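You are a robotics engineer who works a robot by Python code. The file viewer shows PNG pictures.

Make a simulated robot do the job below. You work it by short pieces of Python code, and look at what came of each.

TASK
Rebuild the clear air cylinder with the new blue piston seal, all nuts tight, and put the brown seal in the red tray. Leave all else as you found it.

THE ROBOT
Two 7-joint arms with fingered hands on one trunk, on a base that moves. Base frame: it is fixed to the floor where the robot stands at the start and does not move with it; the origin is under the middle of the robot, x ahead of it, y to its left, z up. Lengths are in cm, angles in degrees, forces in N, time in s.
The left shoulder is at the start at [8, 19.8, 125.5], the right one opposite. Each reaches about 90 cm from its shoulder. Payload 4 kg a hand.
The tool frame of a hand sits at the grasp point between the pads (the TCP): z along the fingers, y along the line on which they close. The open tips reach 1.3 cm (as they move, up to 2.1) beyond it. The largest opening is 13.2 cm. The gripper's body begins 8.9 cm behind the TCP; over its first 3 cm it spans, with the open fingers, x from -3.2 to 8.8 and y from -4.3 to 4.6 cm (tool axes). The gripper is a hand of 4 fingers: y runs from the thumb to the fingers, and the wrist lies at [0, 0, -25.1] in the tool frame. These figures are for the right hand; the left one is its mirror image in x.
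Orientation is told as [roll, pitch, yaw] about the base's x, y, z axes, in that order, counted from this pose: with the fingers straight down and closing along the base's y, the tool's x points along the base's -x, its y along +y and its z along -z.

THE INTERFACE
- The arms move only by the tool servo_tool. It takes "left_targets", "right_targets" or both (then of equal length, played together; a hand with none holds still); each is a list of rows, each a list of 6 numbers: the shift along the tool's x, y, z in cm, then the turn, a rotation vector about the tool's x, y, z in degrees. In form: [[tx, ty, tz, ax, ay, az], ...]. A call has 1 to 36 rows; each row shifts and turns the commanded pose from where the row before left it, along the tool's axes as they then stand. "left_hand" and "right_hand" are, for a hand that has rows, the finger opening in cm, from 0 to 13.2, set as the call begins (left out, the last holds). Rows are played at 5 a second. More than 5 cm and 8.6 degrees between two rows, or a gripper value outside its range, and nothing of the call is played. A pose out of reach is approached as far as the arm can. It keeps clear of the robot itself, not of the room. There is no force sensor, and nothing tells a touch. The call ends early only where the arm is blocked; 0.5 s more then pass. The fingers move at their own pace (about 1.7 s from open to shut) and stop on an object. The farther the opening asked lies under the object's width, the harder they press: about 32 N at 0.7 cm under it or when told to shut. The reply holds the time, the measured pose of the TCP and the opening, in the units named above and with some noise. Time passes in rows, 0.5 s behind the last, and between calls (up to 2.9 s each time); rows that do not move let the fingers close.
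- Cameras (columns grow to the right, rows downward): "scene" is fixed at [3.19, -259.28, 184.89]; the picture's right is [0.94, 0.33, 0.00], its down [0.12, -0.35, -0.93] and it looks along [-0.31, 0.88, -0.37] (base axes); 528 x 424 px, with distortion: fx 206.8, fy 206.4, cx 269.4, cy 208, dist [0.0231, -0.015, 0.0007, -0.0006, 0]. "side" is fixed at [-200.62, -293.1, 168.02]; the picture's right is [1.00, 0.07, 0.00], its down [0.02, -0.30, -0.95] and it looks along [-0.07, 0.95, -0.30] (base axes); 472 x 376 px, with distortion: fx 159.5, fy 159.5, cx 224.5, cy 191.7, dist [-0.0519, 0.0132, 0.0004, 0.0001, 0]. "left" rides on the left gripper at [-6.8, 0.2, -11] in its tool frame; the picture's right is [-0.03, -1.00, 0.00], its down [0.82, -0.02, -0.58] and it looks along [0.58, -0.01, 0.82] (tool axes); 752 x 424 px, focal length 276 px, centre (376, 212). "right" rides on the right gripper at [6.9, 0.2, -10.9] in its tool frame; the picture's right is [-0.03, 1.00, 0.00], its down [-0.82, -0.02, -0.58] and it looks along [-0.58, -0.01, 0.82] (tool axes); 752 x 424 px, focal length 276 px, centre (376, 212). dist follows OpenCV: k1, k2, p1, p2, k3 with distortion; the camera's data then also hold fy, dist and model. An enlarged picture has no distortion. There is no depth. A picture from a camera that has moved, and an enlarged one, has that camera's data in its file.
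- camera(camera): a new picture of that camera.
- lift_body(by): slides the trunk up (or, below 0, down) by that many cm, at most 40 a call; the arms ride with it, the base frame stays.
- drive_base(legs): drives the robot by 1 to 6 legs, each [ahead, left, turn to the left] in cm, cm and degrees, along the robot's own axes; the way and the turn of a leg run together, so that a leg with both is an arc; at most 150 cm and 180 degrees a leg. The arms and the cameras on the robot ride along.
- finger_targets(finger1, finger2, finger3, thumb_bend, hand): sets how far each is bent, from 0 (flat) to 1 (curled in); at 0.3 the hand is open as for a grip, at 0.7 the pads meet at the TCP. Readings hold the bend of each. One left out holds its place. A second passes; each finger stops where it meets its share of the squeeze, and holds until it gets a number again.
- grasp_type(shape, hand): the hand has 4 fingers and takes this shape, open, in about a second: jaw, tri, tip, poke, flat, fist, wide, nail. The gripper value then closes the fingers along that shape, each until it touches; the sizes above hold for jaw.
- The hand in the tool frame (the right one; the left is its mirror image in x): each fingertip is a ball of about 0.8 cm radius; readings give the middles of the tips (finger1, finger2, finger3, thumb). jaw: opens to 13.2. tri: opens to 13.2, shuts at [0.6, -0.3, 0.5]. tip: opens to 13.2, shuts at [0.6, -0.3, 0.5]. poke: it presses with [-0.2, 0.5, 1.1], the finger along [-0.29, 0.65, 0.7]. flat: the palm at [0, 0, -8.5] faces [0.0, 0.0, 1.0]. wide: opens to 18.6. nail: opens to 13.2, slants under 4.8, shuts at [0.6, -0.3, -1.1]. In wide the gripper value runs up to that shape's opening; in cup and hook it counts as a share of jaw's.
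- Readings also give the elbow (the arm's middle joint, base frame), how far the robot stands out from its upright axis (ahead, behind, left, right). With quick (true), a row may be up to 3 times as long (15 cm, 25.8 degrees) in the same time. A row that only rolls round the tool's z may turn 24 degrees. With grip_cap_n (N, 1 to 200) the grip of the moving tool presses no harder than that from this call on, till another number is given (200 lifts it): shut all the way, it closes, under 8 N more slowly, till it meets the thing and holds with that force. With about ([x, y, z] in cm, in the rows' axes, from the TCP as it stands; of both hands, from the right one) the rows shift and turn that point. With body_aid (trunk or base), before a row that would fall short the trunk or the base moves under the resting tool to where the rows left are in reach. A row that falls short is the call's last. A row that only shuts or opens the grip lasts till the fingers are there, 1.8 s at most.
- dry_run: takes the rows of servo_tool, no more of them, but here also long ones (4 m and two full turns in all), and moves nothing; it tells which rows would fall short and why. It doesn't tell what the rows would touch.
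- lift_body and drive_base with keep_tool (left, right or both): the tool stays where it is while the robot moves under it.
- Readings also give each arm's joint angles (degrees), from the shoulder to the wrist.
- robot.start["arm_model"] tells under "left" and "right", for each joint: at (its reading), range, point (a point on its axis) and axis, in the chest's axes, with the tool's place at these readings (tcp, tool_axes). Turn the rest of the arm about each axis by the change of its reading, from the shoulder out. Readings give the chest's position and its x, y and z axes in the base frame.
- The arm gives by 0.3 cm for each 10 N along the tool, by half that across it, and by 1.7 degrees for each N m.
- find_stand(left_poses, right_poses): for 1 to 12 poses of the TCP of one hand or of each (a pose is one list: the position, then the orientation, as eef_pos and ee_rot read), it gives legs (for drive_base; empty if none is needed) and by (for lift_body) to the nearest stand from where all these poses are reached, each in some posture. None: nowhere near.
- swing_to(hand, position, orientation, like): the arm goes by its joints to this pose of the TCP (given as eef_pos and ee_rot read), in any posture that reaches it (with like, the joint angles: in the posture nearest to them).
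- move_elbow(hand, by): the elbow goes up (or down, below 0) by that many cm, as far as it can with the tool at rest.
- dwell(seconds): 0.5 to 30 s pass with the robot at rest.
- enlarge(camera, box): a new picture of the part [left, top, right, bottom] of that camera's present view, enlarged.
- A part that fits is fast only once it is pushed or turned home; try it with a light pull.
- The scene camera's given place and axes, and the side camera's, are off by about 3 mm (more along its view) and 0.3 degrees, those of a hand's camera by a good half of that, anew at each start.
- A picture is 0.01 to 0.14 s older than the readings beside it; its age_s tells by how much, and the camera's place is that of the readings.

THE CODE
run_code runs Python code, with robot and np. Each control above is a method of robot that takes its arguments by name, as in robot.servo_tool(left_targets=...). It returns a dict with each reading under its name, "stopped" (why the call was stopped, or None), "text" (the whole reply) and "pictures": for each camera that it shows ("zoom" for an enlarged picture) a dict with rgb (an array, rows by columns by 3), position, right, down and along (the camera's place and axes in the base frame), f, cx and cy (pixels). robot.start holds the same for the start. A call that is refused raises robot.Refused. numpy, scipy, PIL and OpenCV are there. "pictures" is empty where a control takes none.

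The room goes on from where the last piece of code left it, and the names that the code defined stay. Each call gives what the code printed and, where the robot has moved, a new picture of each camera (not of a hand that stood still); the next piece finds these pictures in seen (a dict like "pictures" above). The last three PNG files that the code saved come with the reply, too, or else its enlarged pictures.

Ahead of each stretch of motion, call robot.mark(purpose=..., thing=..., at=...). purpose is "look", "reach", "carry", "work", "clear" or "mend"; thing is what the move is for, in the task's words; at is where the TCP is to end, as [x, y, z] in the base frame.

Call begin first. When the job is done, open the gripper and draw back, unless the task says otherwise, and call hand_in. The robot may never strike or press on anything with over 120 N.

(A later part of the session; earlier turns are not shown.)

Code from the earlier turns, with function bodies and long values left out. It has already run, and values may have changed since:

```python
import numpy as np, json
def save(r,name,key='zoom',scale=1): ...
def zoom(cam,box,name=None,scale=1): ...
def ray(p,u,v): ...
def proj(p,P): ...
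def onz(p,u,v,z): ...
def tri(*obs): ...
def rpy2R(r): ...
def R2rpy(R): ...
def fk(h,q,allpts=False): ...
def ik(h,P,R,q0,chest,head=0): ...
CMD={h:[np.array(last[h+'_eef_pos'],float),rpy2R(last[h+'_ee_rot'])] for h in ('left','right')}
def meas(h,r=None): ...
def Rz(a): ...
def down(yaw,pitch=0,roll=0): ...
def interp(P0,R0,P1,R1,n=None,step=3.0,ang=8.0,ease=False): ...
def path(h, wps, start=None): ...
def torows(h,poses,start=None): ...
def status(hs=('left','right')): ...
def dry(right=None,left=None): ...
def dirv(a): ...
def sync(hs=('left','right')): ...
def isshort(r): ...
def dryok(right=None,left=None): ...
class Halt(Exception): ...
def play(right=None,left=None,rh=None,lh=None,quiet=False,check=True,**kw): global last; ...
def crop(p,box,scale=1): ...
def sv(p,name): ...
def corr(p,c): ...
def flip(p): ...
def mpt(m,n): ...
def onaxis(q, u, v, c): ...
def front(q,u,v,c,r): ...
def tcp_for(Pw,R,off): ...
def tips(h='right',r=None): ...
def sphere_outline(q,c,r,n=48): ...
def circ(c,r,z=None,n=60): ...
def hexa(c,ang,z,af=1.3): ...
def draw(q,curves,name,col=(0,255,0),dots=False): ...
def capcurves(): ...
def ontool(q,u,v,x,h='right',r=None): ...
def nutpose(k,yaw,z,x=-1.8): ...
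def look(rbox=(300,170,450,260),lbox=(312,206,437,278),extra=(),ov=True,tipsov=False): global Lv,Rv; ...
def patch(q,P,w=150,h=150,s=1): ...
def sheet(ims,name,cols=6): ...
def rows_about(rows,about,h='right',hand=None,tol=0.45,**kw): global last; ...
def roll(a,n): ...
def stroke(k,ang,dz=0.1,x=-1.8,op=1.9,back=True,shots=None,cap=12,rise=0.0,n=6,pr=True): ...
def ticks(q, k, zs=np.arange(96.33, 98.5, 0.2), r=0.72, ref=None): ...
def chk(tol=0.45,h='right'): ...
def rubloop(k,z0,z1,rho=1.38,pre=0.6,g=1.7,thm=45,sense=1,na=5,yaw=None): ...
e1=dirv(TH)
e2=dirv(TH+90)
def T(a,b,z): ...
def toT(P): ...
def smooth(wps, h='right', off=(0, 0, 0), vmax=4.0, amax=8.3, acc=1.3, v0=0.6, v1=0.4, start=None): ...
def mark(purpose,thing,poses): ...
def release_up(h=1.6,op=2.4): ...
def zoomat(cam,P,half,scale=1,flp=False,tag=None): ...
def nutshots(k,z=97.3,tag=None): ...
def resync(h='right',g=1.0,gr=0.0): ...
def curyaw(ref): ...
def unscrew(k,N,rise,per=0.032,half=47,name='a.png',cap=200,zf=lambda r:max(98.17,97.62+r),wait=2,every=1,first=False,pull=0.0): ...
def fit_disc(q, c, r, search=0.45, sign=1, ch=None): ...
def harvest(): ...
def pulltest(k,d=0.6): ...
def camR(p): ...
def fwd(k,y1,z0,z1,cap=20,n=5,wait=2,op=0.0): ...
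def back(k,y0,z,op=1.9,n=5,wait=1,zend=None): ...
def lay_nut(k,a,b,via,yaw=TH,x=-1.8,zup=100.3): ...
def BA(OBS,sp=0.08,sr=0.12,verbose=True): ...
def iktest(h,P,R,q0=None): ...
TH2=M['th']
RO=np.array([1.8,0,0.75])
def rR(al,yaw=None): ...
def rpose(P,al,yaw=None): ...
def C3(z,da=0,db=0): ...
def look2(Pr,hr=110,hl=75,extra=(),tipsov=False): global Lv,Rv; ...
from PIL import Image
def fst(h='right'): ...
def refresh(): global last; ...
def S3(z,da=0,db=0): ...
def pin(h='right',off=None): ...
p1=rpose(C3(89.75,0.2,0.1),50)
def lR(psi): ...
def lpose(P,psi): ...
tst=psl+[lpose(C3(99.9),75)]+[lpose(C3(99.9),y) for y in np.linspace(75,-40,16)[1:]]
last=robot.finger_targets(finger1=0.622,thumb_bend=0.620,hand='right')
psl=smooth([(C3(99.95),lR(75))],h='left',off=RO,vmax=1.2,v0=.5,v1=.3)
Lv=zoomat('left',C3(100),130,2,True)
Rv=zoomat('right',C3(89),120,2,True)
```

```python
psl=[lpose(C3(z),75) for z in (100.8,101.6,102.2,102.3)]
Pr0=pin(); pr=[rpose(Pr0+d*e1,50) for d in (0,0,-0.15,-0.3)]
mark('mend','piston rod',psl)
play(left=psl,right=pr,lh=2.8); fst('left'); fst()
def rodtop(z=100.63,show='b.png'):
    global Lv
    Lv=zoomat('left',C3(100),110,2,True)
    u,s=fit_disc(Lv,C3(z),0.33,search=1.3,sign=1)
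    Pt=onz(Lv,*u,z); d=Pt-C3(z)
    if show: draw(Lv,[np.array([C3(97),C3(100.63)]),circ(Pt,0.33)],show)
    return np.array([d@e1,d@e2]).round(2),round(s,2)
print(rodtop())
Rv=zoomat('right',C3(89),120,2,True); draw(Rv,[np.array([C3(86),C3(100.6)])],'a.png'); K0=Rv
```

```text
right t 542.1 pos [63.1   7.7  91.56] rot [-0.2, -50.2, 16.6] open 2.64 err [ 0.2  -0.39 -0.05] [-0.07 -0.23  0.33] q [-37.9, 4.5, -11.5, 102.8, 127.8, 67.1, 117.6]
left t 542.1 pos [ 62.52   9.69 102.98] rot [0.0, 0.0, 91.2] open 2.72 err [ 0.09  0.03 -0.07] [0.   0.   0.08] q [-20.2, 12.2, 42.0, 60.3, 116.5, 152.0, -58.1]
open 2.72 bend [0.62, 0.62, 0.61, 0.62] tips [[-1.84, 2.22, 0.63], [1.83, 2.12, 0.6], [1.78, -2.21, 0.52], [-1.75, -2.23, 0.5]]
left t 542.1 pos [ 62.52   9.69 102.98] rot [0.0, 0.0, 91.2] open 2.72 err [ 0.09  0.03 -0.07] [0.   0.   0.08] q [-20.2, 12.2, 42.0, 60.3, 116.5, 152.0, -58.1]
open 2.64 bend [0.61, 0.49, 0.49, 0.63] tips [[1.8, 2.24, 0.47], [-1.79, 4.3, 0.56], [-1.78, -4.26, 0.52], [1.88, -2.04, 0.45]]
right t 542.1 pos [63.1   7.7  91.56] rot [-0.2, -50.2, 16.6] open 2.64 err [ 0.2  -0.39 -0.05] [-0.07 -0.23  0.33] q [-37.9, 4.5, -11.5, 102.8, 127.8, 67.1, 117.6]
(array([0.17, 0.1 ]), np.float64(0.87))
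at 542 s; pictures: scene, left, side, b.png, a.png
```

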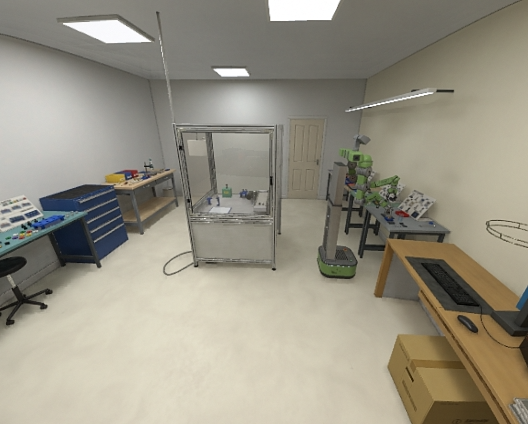

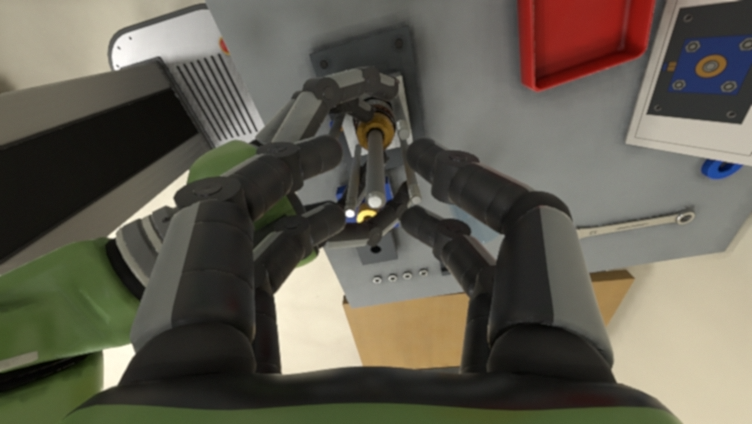

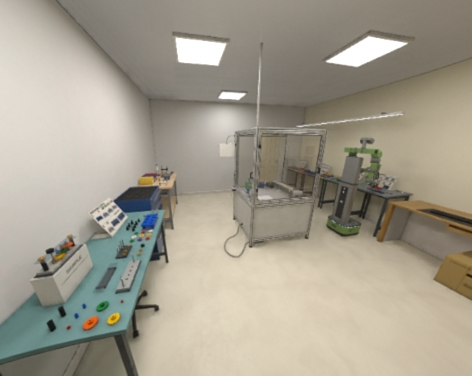

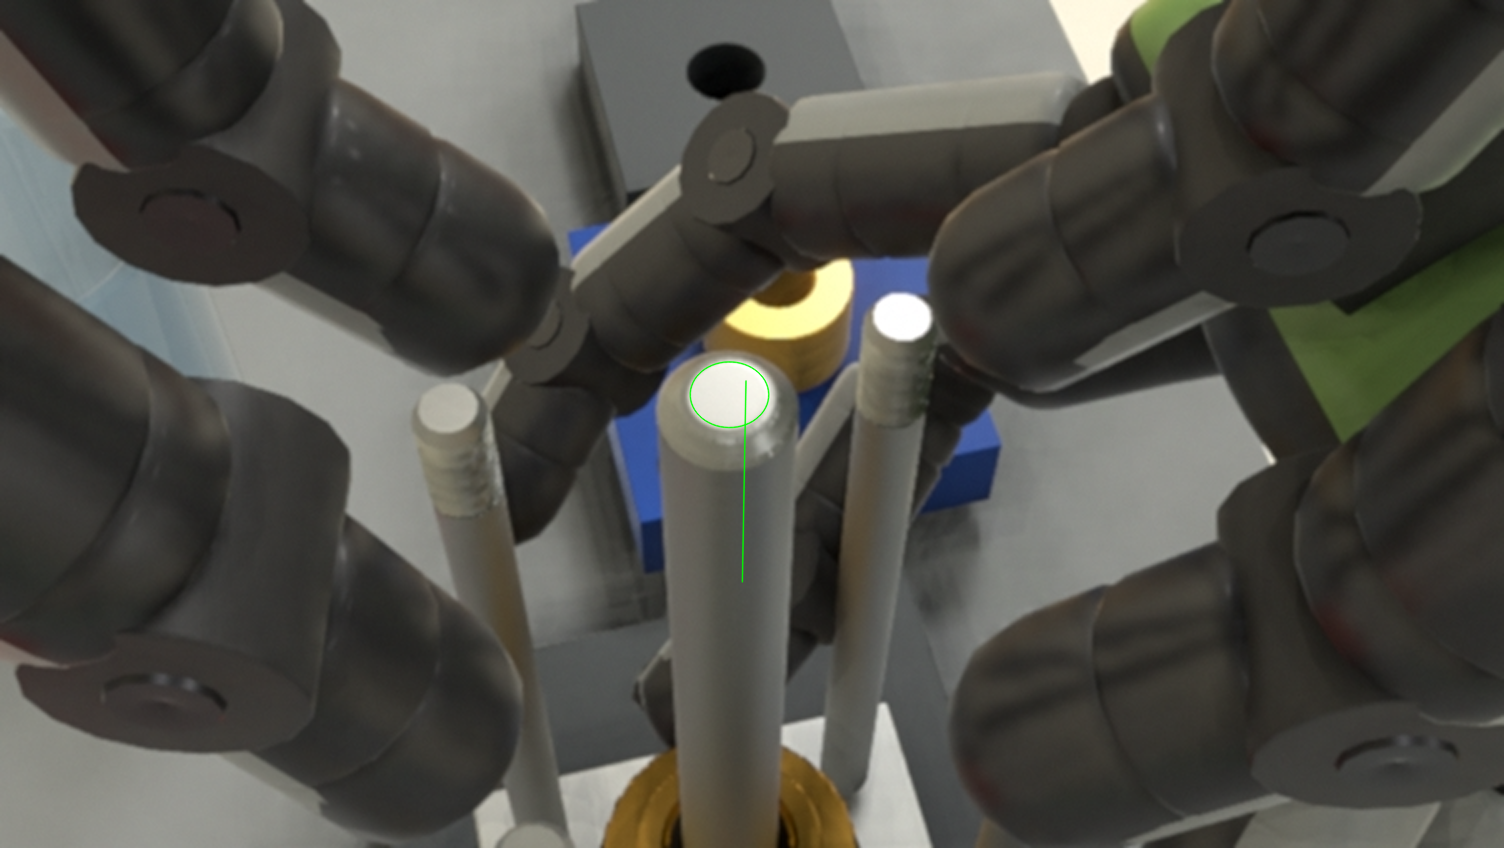

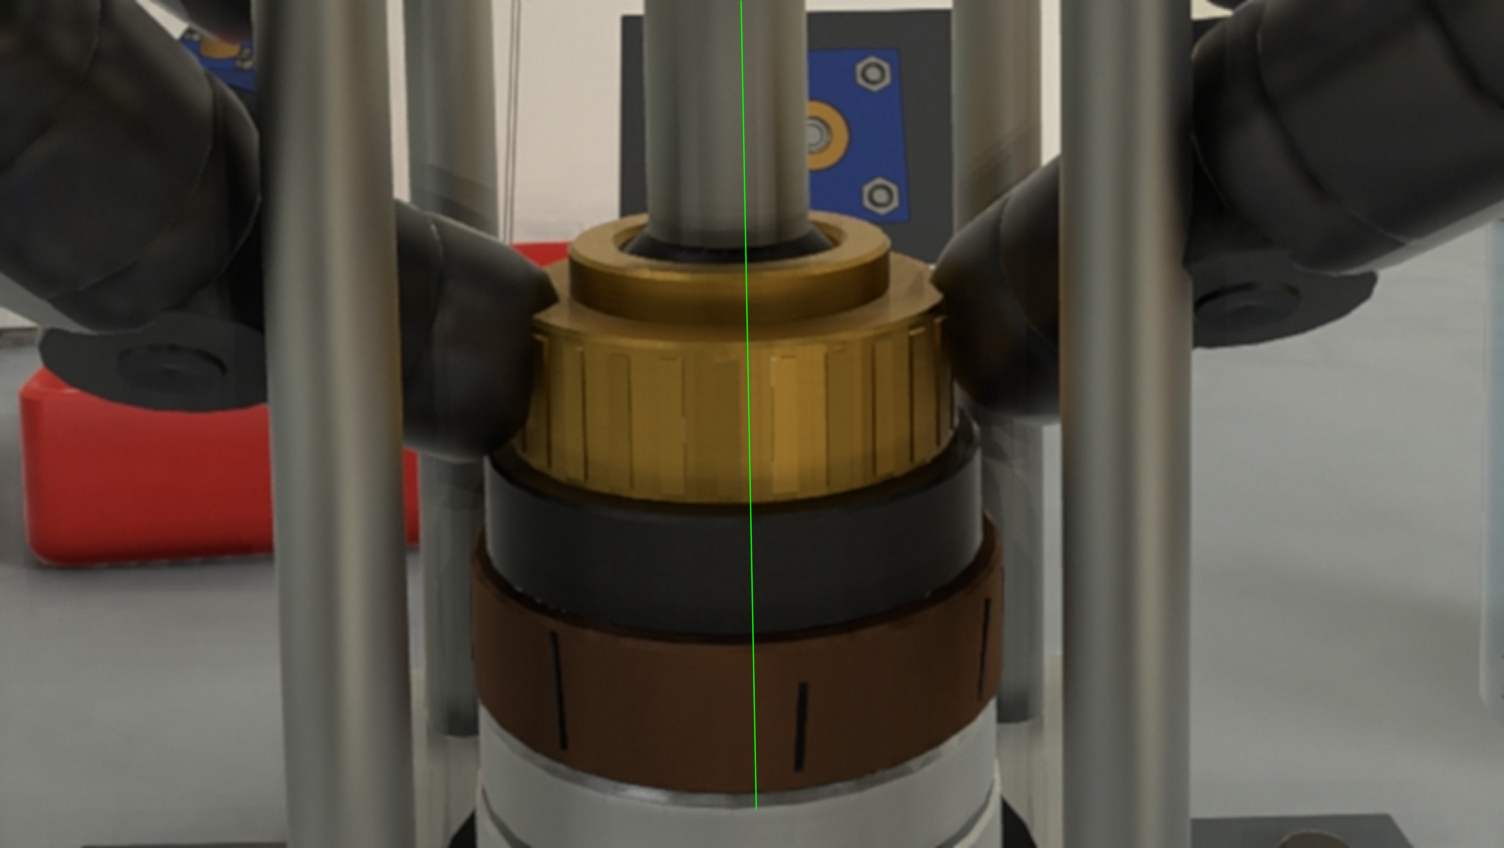

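```python
RAX=[0.08,0.0]; ZR=99.9
def rodp(psi,z=None): return lpose(C3(ZR if z is None else z,*RAX),psi)
psl=[rodp(75,z) for z in (101.7,100.9,100.2,ZR)]
mark('reach','piston rod',psl)
play(left=psl,quiet=True); fst('left')
assert abs(meas('left')[0][2]-CMD['left'][0][2])<0.35
zoom('scene',[376,188,400,212],'c.png',2)
robot.mark(purpose='work',thing='knurled nut',at=[round(float(v),2) for v in rodp(15)[0]])
play(left=[rodp(75)]*3+[rodp(y) for y in np.linspace(75,15,7)[1:]],lh=0.0,grip_cap_n=200,quick=True); fst('left'); fst()
Rv=zoomat('right',C3(89),120,2,True); draw(Rv,[np.array([C3(86),C3(100.6)])],'a.png')
Lv=zoomat('left',C3(100),110,2,True); draw(Lv,[np.array([C3(97),C3(100.63)])],'b.png')
```

```text
open 2.72 bend [0.62, 0.62, 0.61, 0.62] tips [[-1.84, 2.22, 0.63], [1.83, 2.12, 0.6], [1.78, -2.21, 0.52], [-1.75, -2.23, 0.5]]
left t 544.2 pos [ 62.47   9.55 100.66] rot [-0.1, 0.0, 91.2] open 2.72 err [-0.04 -0.13  0.01] [ 0.   -0.1   0.08] q [-20.3, 13.3, 37.8, 61.9, 119.7, 148.2, -54.8]
left t 547.4 pos [ 64.14   8.82 100.6 ] rot [0.0, 0.1, 31.2] open 0.36 err [ 0.06  0.01 -0.05] [-0.05  0.09  0.08] q [-21.2, 14.4, 44.2, 50.2, 126.4, 139.6, -107.3]
open 0.36 bend [0.76, 0.71, 0.67, 0.7] tips [[-1.72, -0.24, -0.06], [1.78, 0.67, 0.49], [1.78, -1.39, 0.46], [-1.83, -0.54, 0.41]]
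left t 547.4 pos [ 64.14   8.82 100.6 ] rot [0.0, 0.1, 31.2] open 0.36 err [ 0.06  0.01 -0.05] [-0.05  0.09  0.08] q [-21.2, 14.4, 44.2, 50.2, 126.4, 139.6, -107.3]
open 2.97 bend [0.61, 0.49, 0.49, 0.63] tips [[1.8, 2.38, 0.61], [-1.79, 4.3, 0.56], [-1.78, -4.26, 0.52], [1.91, -2.16, 0.57]]
right t 547.4 pos [62.91  7.9  91.46] rot [-0.2, -50.0, 16.5] open 2.97 err [ 0.01 -0.19 -0.15] [-0.12 -0.04  0.23] q [-38.0, 4.2, -11.1, 104.2, 127.7, 69.0, 116.2]
at 548 s; pictures: scene, right, left, side, c.png, a.png, b.png
```

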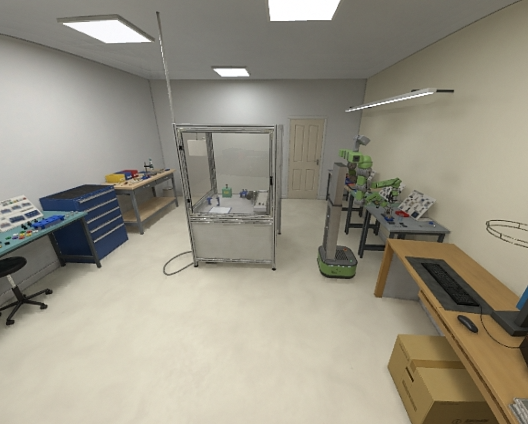

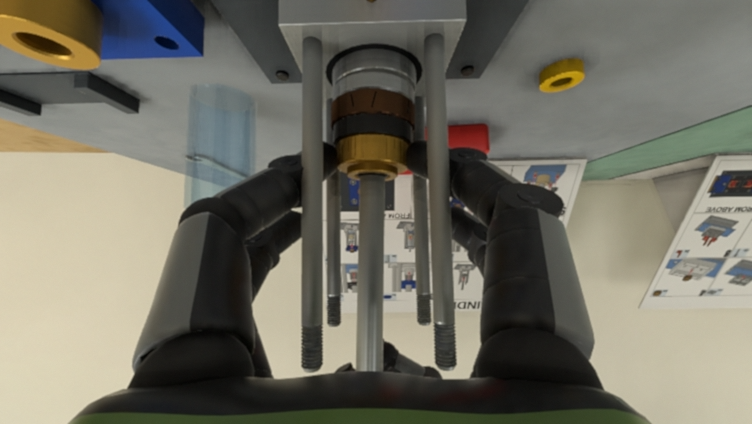

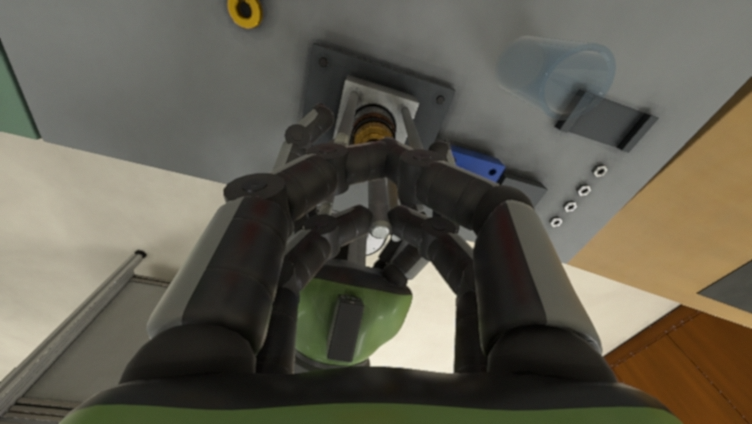

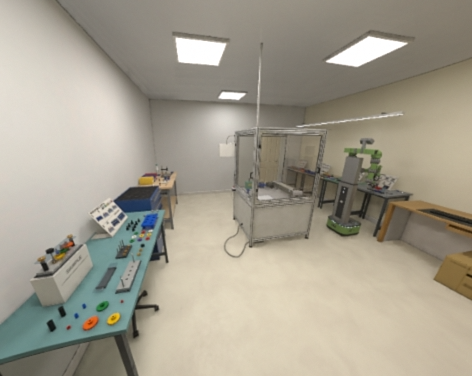

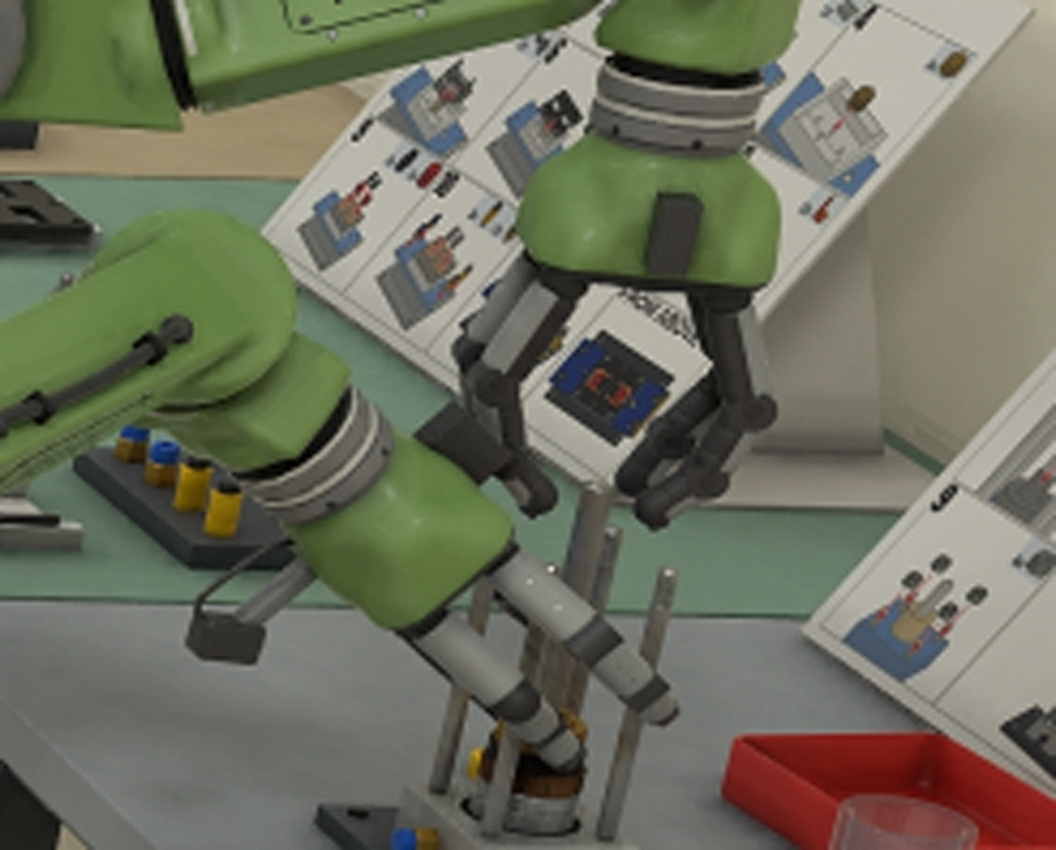

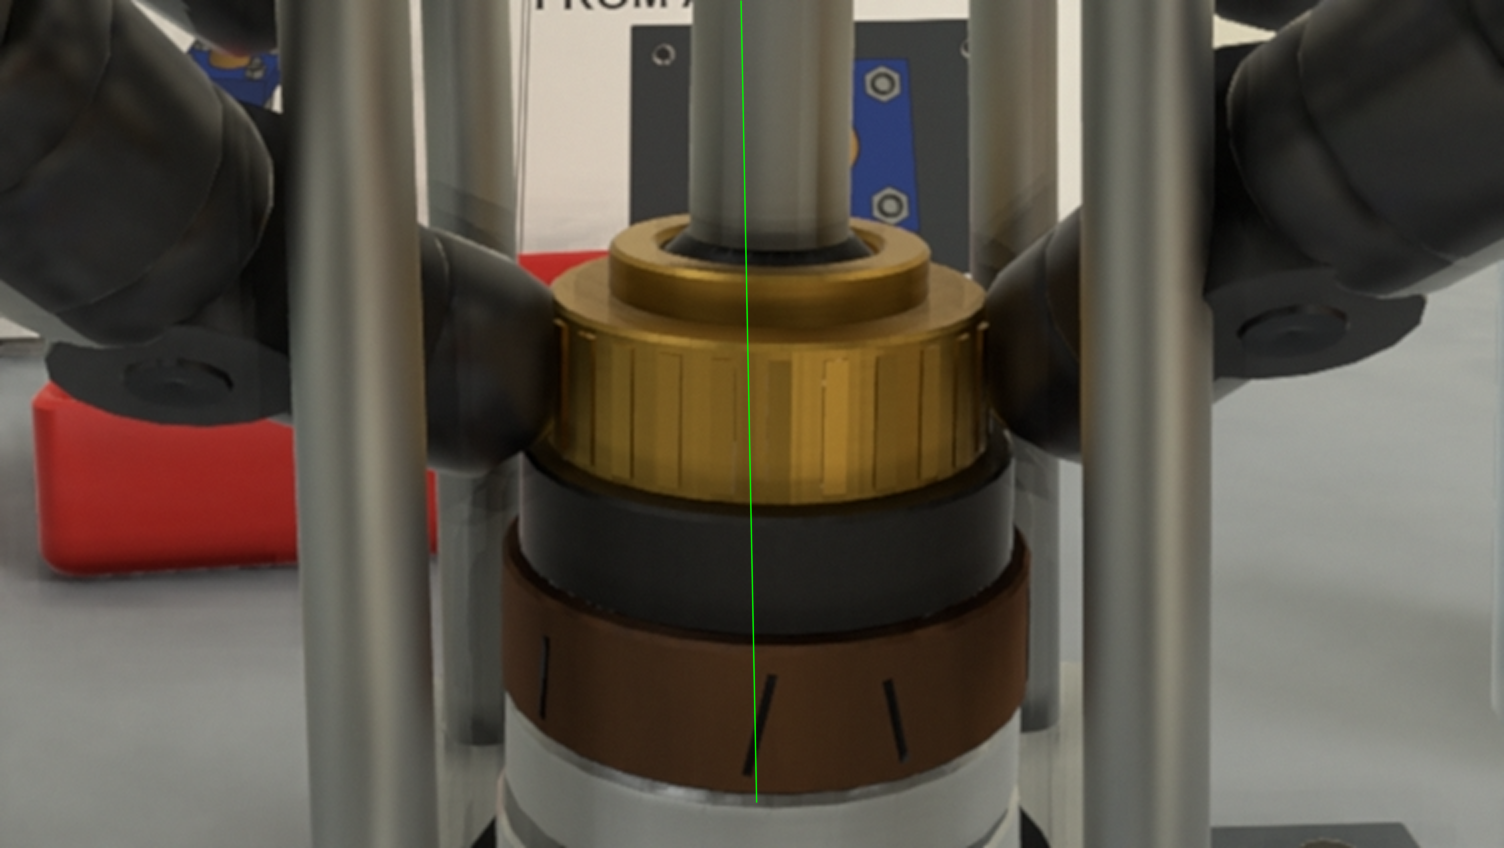

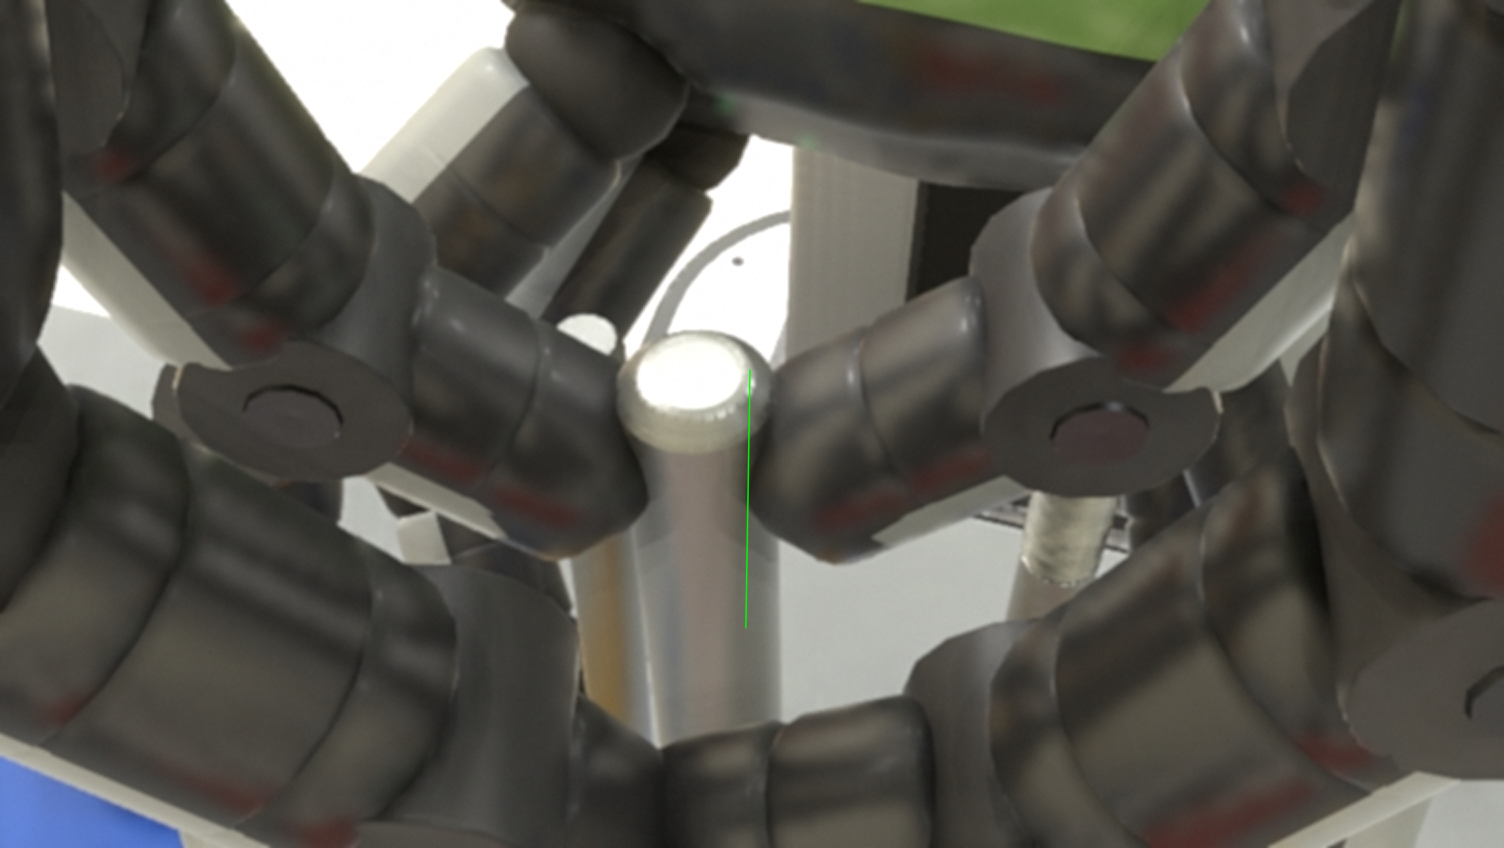

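```python
def lcur():
    x=-CMD['left'][1][:,0]; return (np.degrees(np.arctan2(x[1],x[0]))-TH2+180)%360-180
def lturn(p1,n=6,wait=2,cap=20,z0=None,z1=None,right=None):
    p0=lcur(); z0=ZR if z0 is None else z0; z1=z0 if z1 is None else z1
    ps=[tuple(CMD['left'])]*wait+[rodp(y,z) for y,z in zip(np.linspace(p0,p1,n+1)[1:],np.linspace(z0,z1,n+1)[1:])]
    play(left=ps,right=right,lh=0.0,grip_cap_n=cap,quick=True,quiet=True,check=False)
    e=meas('left')[0]-CMD['left'][0]
    if np.linalg.norm(e)>0.7: status(); raise Halt('left pose error')
    return e.round(2),[t[1] for t in last['left_fingertips']]
def lback(p0,n=6,op=2.4):
    p1=lcur()
    ps=[tuple(CMD['left'])]+[rodp(y) for y in np.linspace(p1,p0,n+1)[1:]]
    play(left=ps,lh=op,quick=True,quiet=True,check=False)
    e=meas('left')[0]-CMD['left'][0]
    if np.linalg.norm(e)>0.6: status(); raise Halt('left pose error')
    resync('left',g=0.4)
    return e.round(2),last['left_opening']
def kshot():
    q=zoomat('right',C3(88.8),95,1,True); return Image.fromarray(q['rgb']).crop((176,20,576,424))
def ksheet(ims,name='a.png',cols=4):
    w,h=ims[0].size; rows=(len(ims)+cols-1)//cols; S=Image.new('RGB',(w*min(cols,len(ims)),h*rows))
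    for i,im in enumerate(ims): S.paste(im,((i%cols)*w,(i//cols)*h))
    S.save(name)
ims=[kshot()]
robot.mark(purpose='work',thing='knurled nut',at=[round(float(v),2) for v in rodp(-38)[0]])
print(lturn(-38,n=4,wait=0,cap=200)); ims.append(kshot())
for i in range(2):
    print(lback(75),rodtop(show='b.png')); ims.append(kshot())
    print(lturn(-38,cap=20)); ims.append(kshot())
fst('left'); fst(); ksheet(ims,cols=3)
```

```text
(array([ 0.07, -0.13, -0.07]), [-0.24, 0.67, -1.39, -0.54])
(array([-0.26,  0.05, -0.04]), 2.41) (array([-0.04,  0.17]), np.float64(0.97))
(array([-0.  ,  0.09, -0.13]), [0.07, 0.81, -1.25, -0.5])
(array([-0.03,  0.05,  0.  ]), 2.39) (array([ 0.15, -0.08]), np.float64(0.95))
(array([-0.04, -0.08, -0.1 ]), [0.19, 0.8, -1.28, -0.59])
open 0.26 bend [0.73, 0.7, 0.67, 0.71] tips [[-1.8, 0.19, 0.2], [1.82, 0.8, 0.37], [1.83, -1.28, 0.54], [-1.84, -0.59, 0.46]]
left t 561.1 pos [ 64.17   7.13 100.55] rot [0.0, -0.3, -22.1] open 0.26 err [-0.04 -0.08 -0.1 ] [-0.11 -0.28 -0.22] q [-23.0, 11.8, 52.8, 41.5, 130.1, 134.3, -155.0]
open 2.98 bend [0.61, 0.49, 0.49, 0.63] tips [[1.74, 2.31, 0.5], [-1.79, 4.3, 0.56], [-1.78, -4.26, 0.52], [1.82, -2.22, 0.54]]
right t 561.1 pos [63.04  7.87 91.52] rot [-0.1, -50.0, 16.5] open 2.98 err [ 0.14 -0.22 -0.09] [-0.06 -0.02  0.3 ] q [-38.0, 4.2, -11.0, 104.4, 127.7, 69.2, 116.0]
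at 561 s; pictures: scene, left, side, b.png, a.png
```

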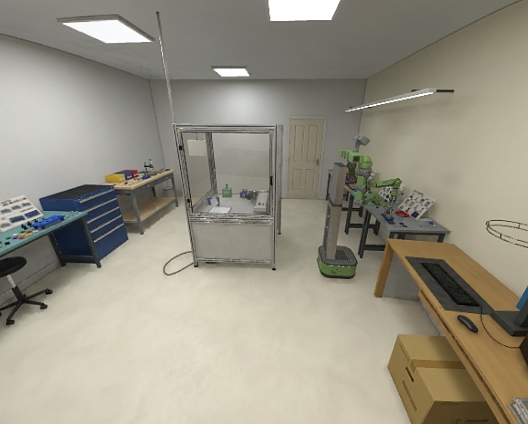

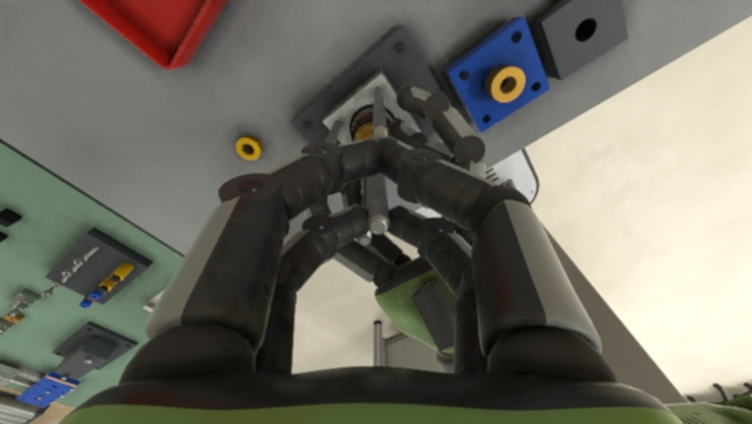

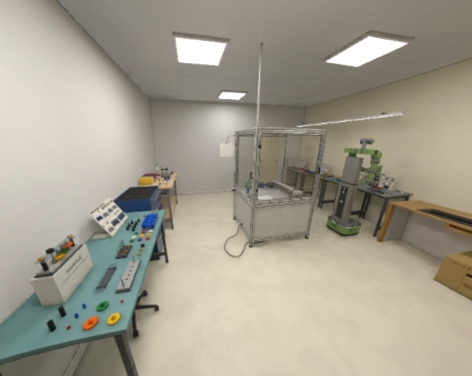

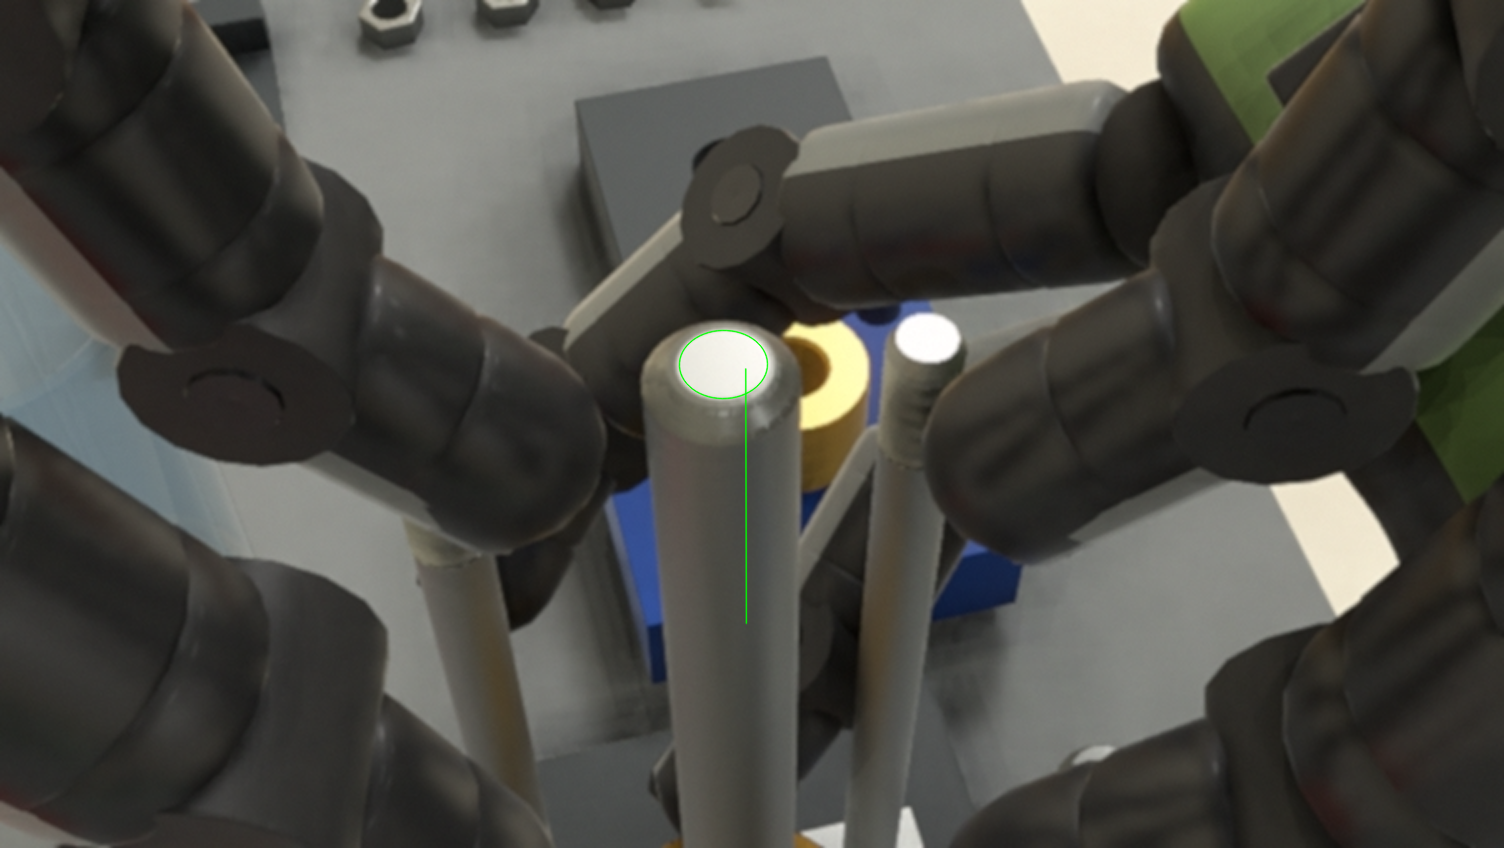

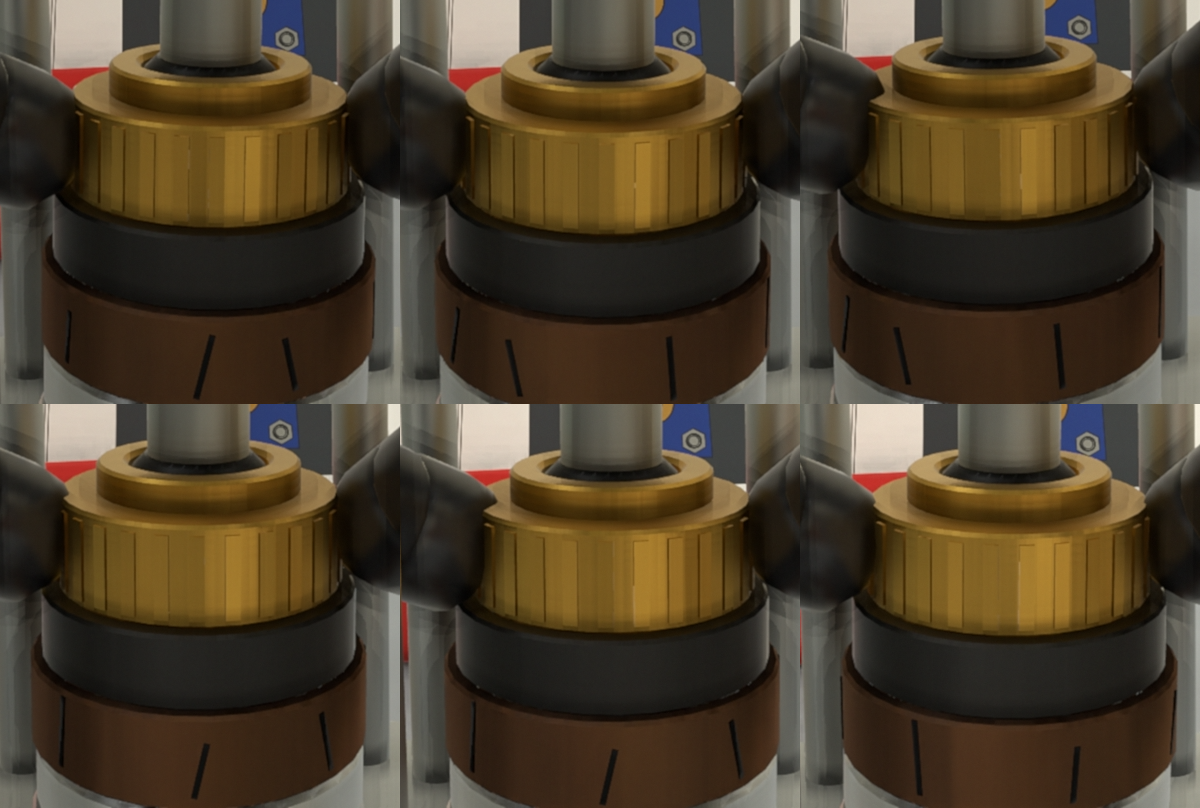

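```python
K1=zoomat('right',C3(89),120,2,True)
a=Image.fromarray(K0['rgb']).crop((440,150,1060,848)); b=Image.fromarray(K1['rgb']).crop((440,150,1060,848))
ksheet([a,b],'a.png',2)
K1b=zoomat('right',C3(90),63,2,True); draw(K1b,[],'b.png')
Pl=zoom('right',[300,170,450,320],None,2); draw(flip(Pl),[],'c.png')
```

```text
at 561 s; pictures: a.png, b.png, c.png
```

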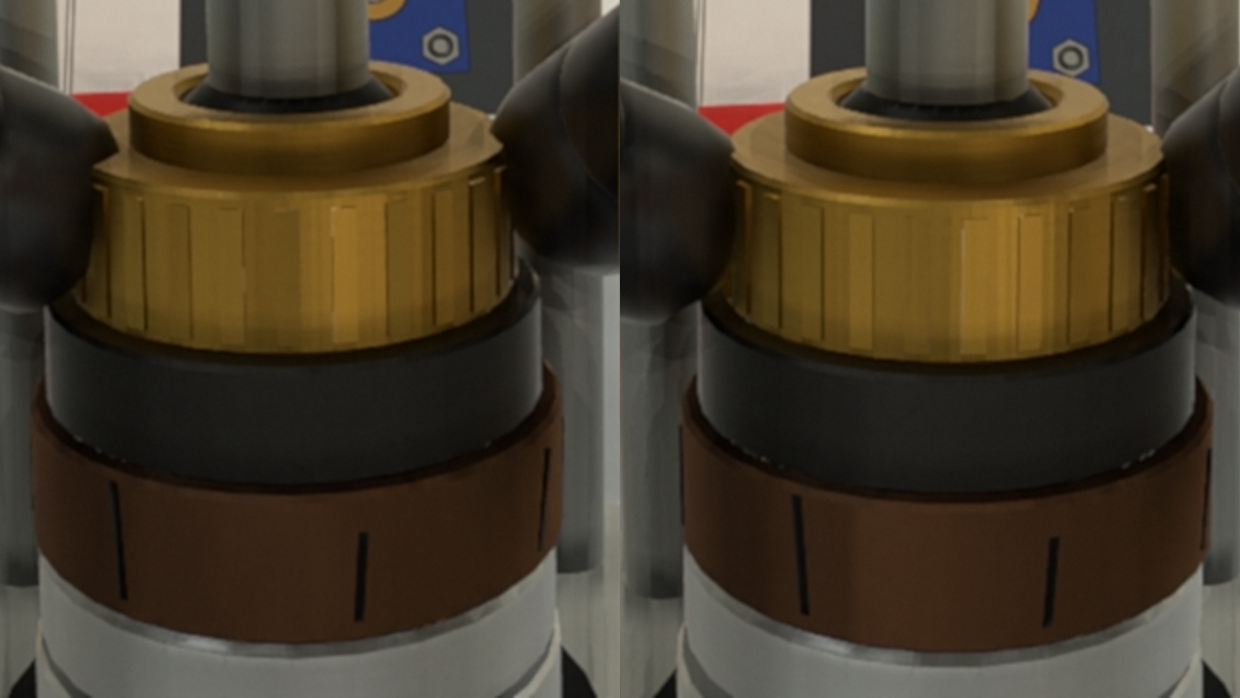

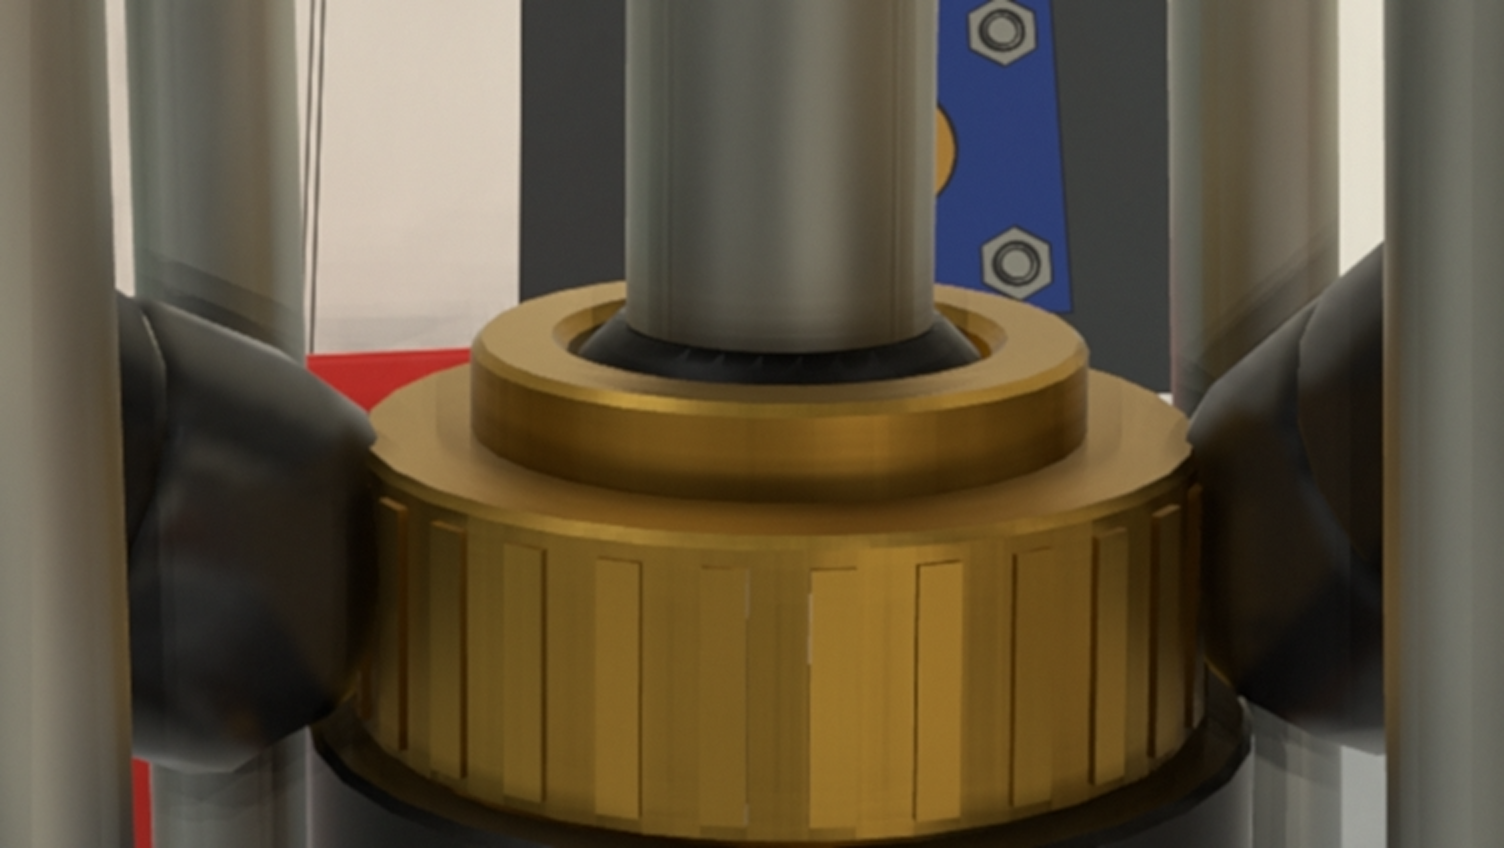

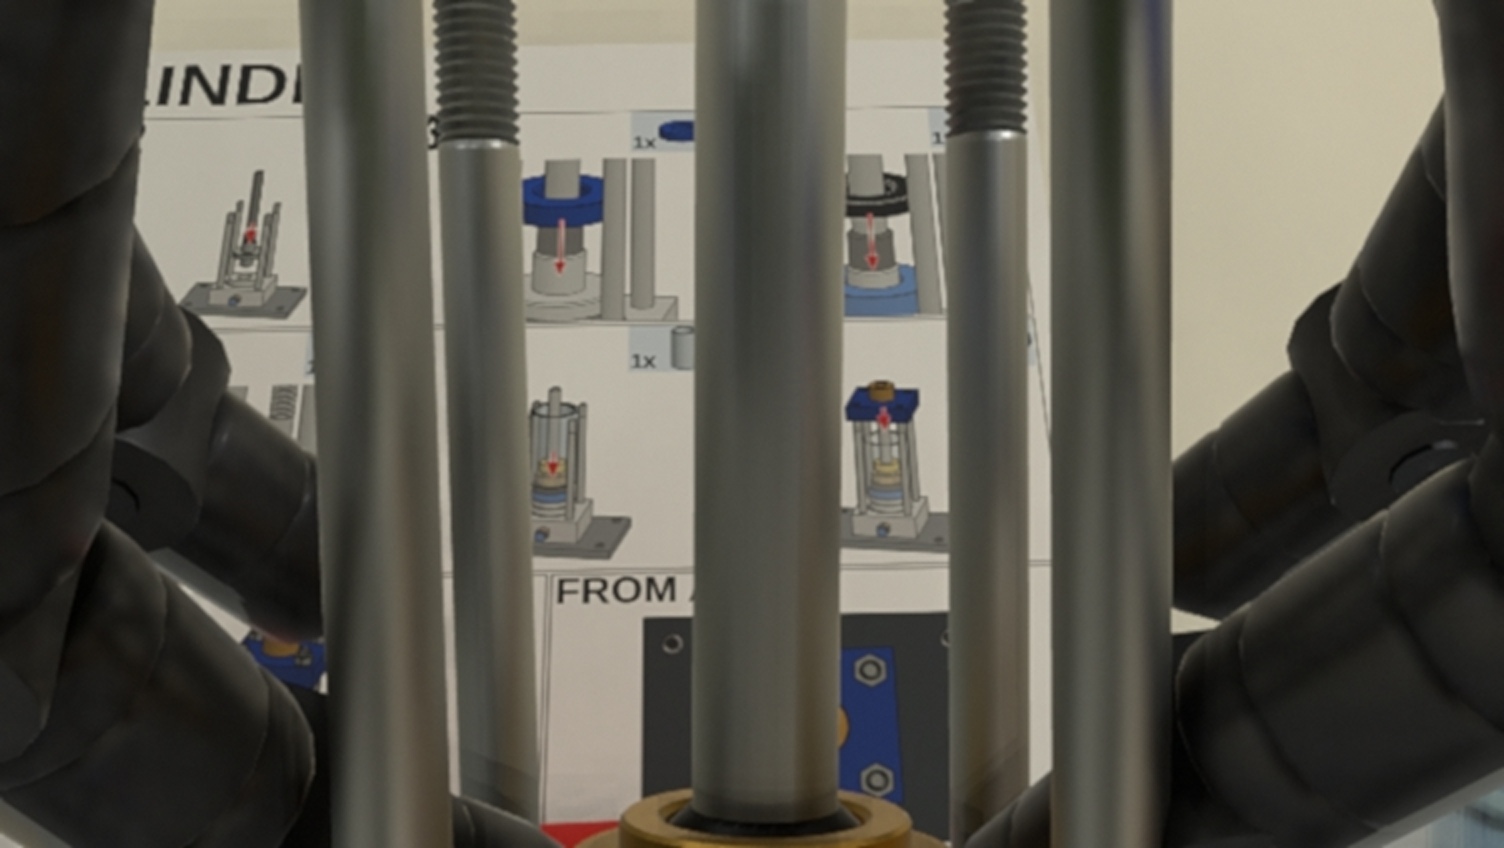

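```python
Pr0=pin()
pr=[rpose(Pr0+[0,0,d],50) for d in (0.15,0.3,0.45)]
mark('work','knurled nut',pr)
play(right=pr); fst(); fst('left')
K2=zoomat('right',C3(89),120,2,True)
a=Image.fromarray(K1['rgb']).crop((440,50,1060,848)); b=Image.fromarray(K2['rgb']).crop((440,50,1060,848))
ksheet([a,b],'a.png',2)
Rv=zoomat('right',C3(87.5),120,2,True); draw(Rv,[],'b.png')
```

```text
right t 562.3 pos [63.01  7.87 91.71] rot [0.0, -50.1, 16.3] open 2.81 err [ 0.11 -0.22 -0.35] [ 0.03 -0.1   0.18] q [-38.0, 3.9, -10.7, 105.0, 127.7, 69.6, 115.5]
open 2.81 bend [0.62, 0.49, 0.49, 0.63] tips [[1.79, 2.15, 0.66], [-1.79, 4.3, 0.56], [-1.78, -4.26, 0.52], [1.91, -2.25, 0.59]]
right t 562.3 pos [63.01  7.87 91.71] rot [0.0, -50.1, 16.3] open 2.81 err [ 0.11 -0.22 -0.35] [ 0.03 -0.1   0.18] q [-38.0, 3.9, -10.7, 105.0, 127.7, 69.6, 115.5]
open 0.29 bend [0.75, 0.7, 0.67, 0.71] tips [[-1.83, -0.11, -0.08], [1.82, 0.8, 0.37], [1.83, -1.28, 0.54], [-1.84, -0.59, 0.46]]
left t 562.3 pos [ 64.21   7.15 100.54] rot [0.0, -0.2, -21.7] open 0.29 err [-0.   -0.06 -0.11] [-0.07 -0.19  0.18] q [-22.9, 11.8, 52.9, 41.6, 130.1, 134.5, -154.8]
at 562 s; pictures: scene, side, a.png, b.png
```

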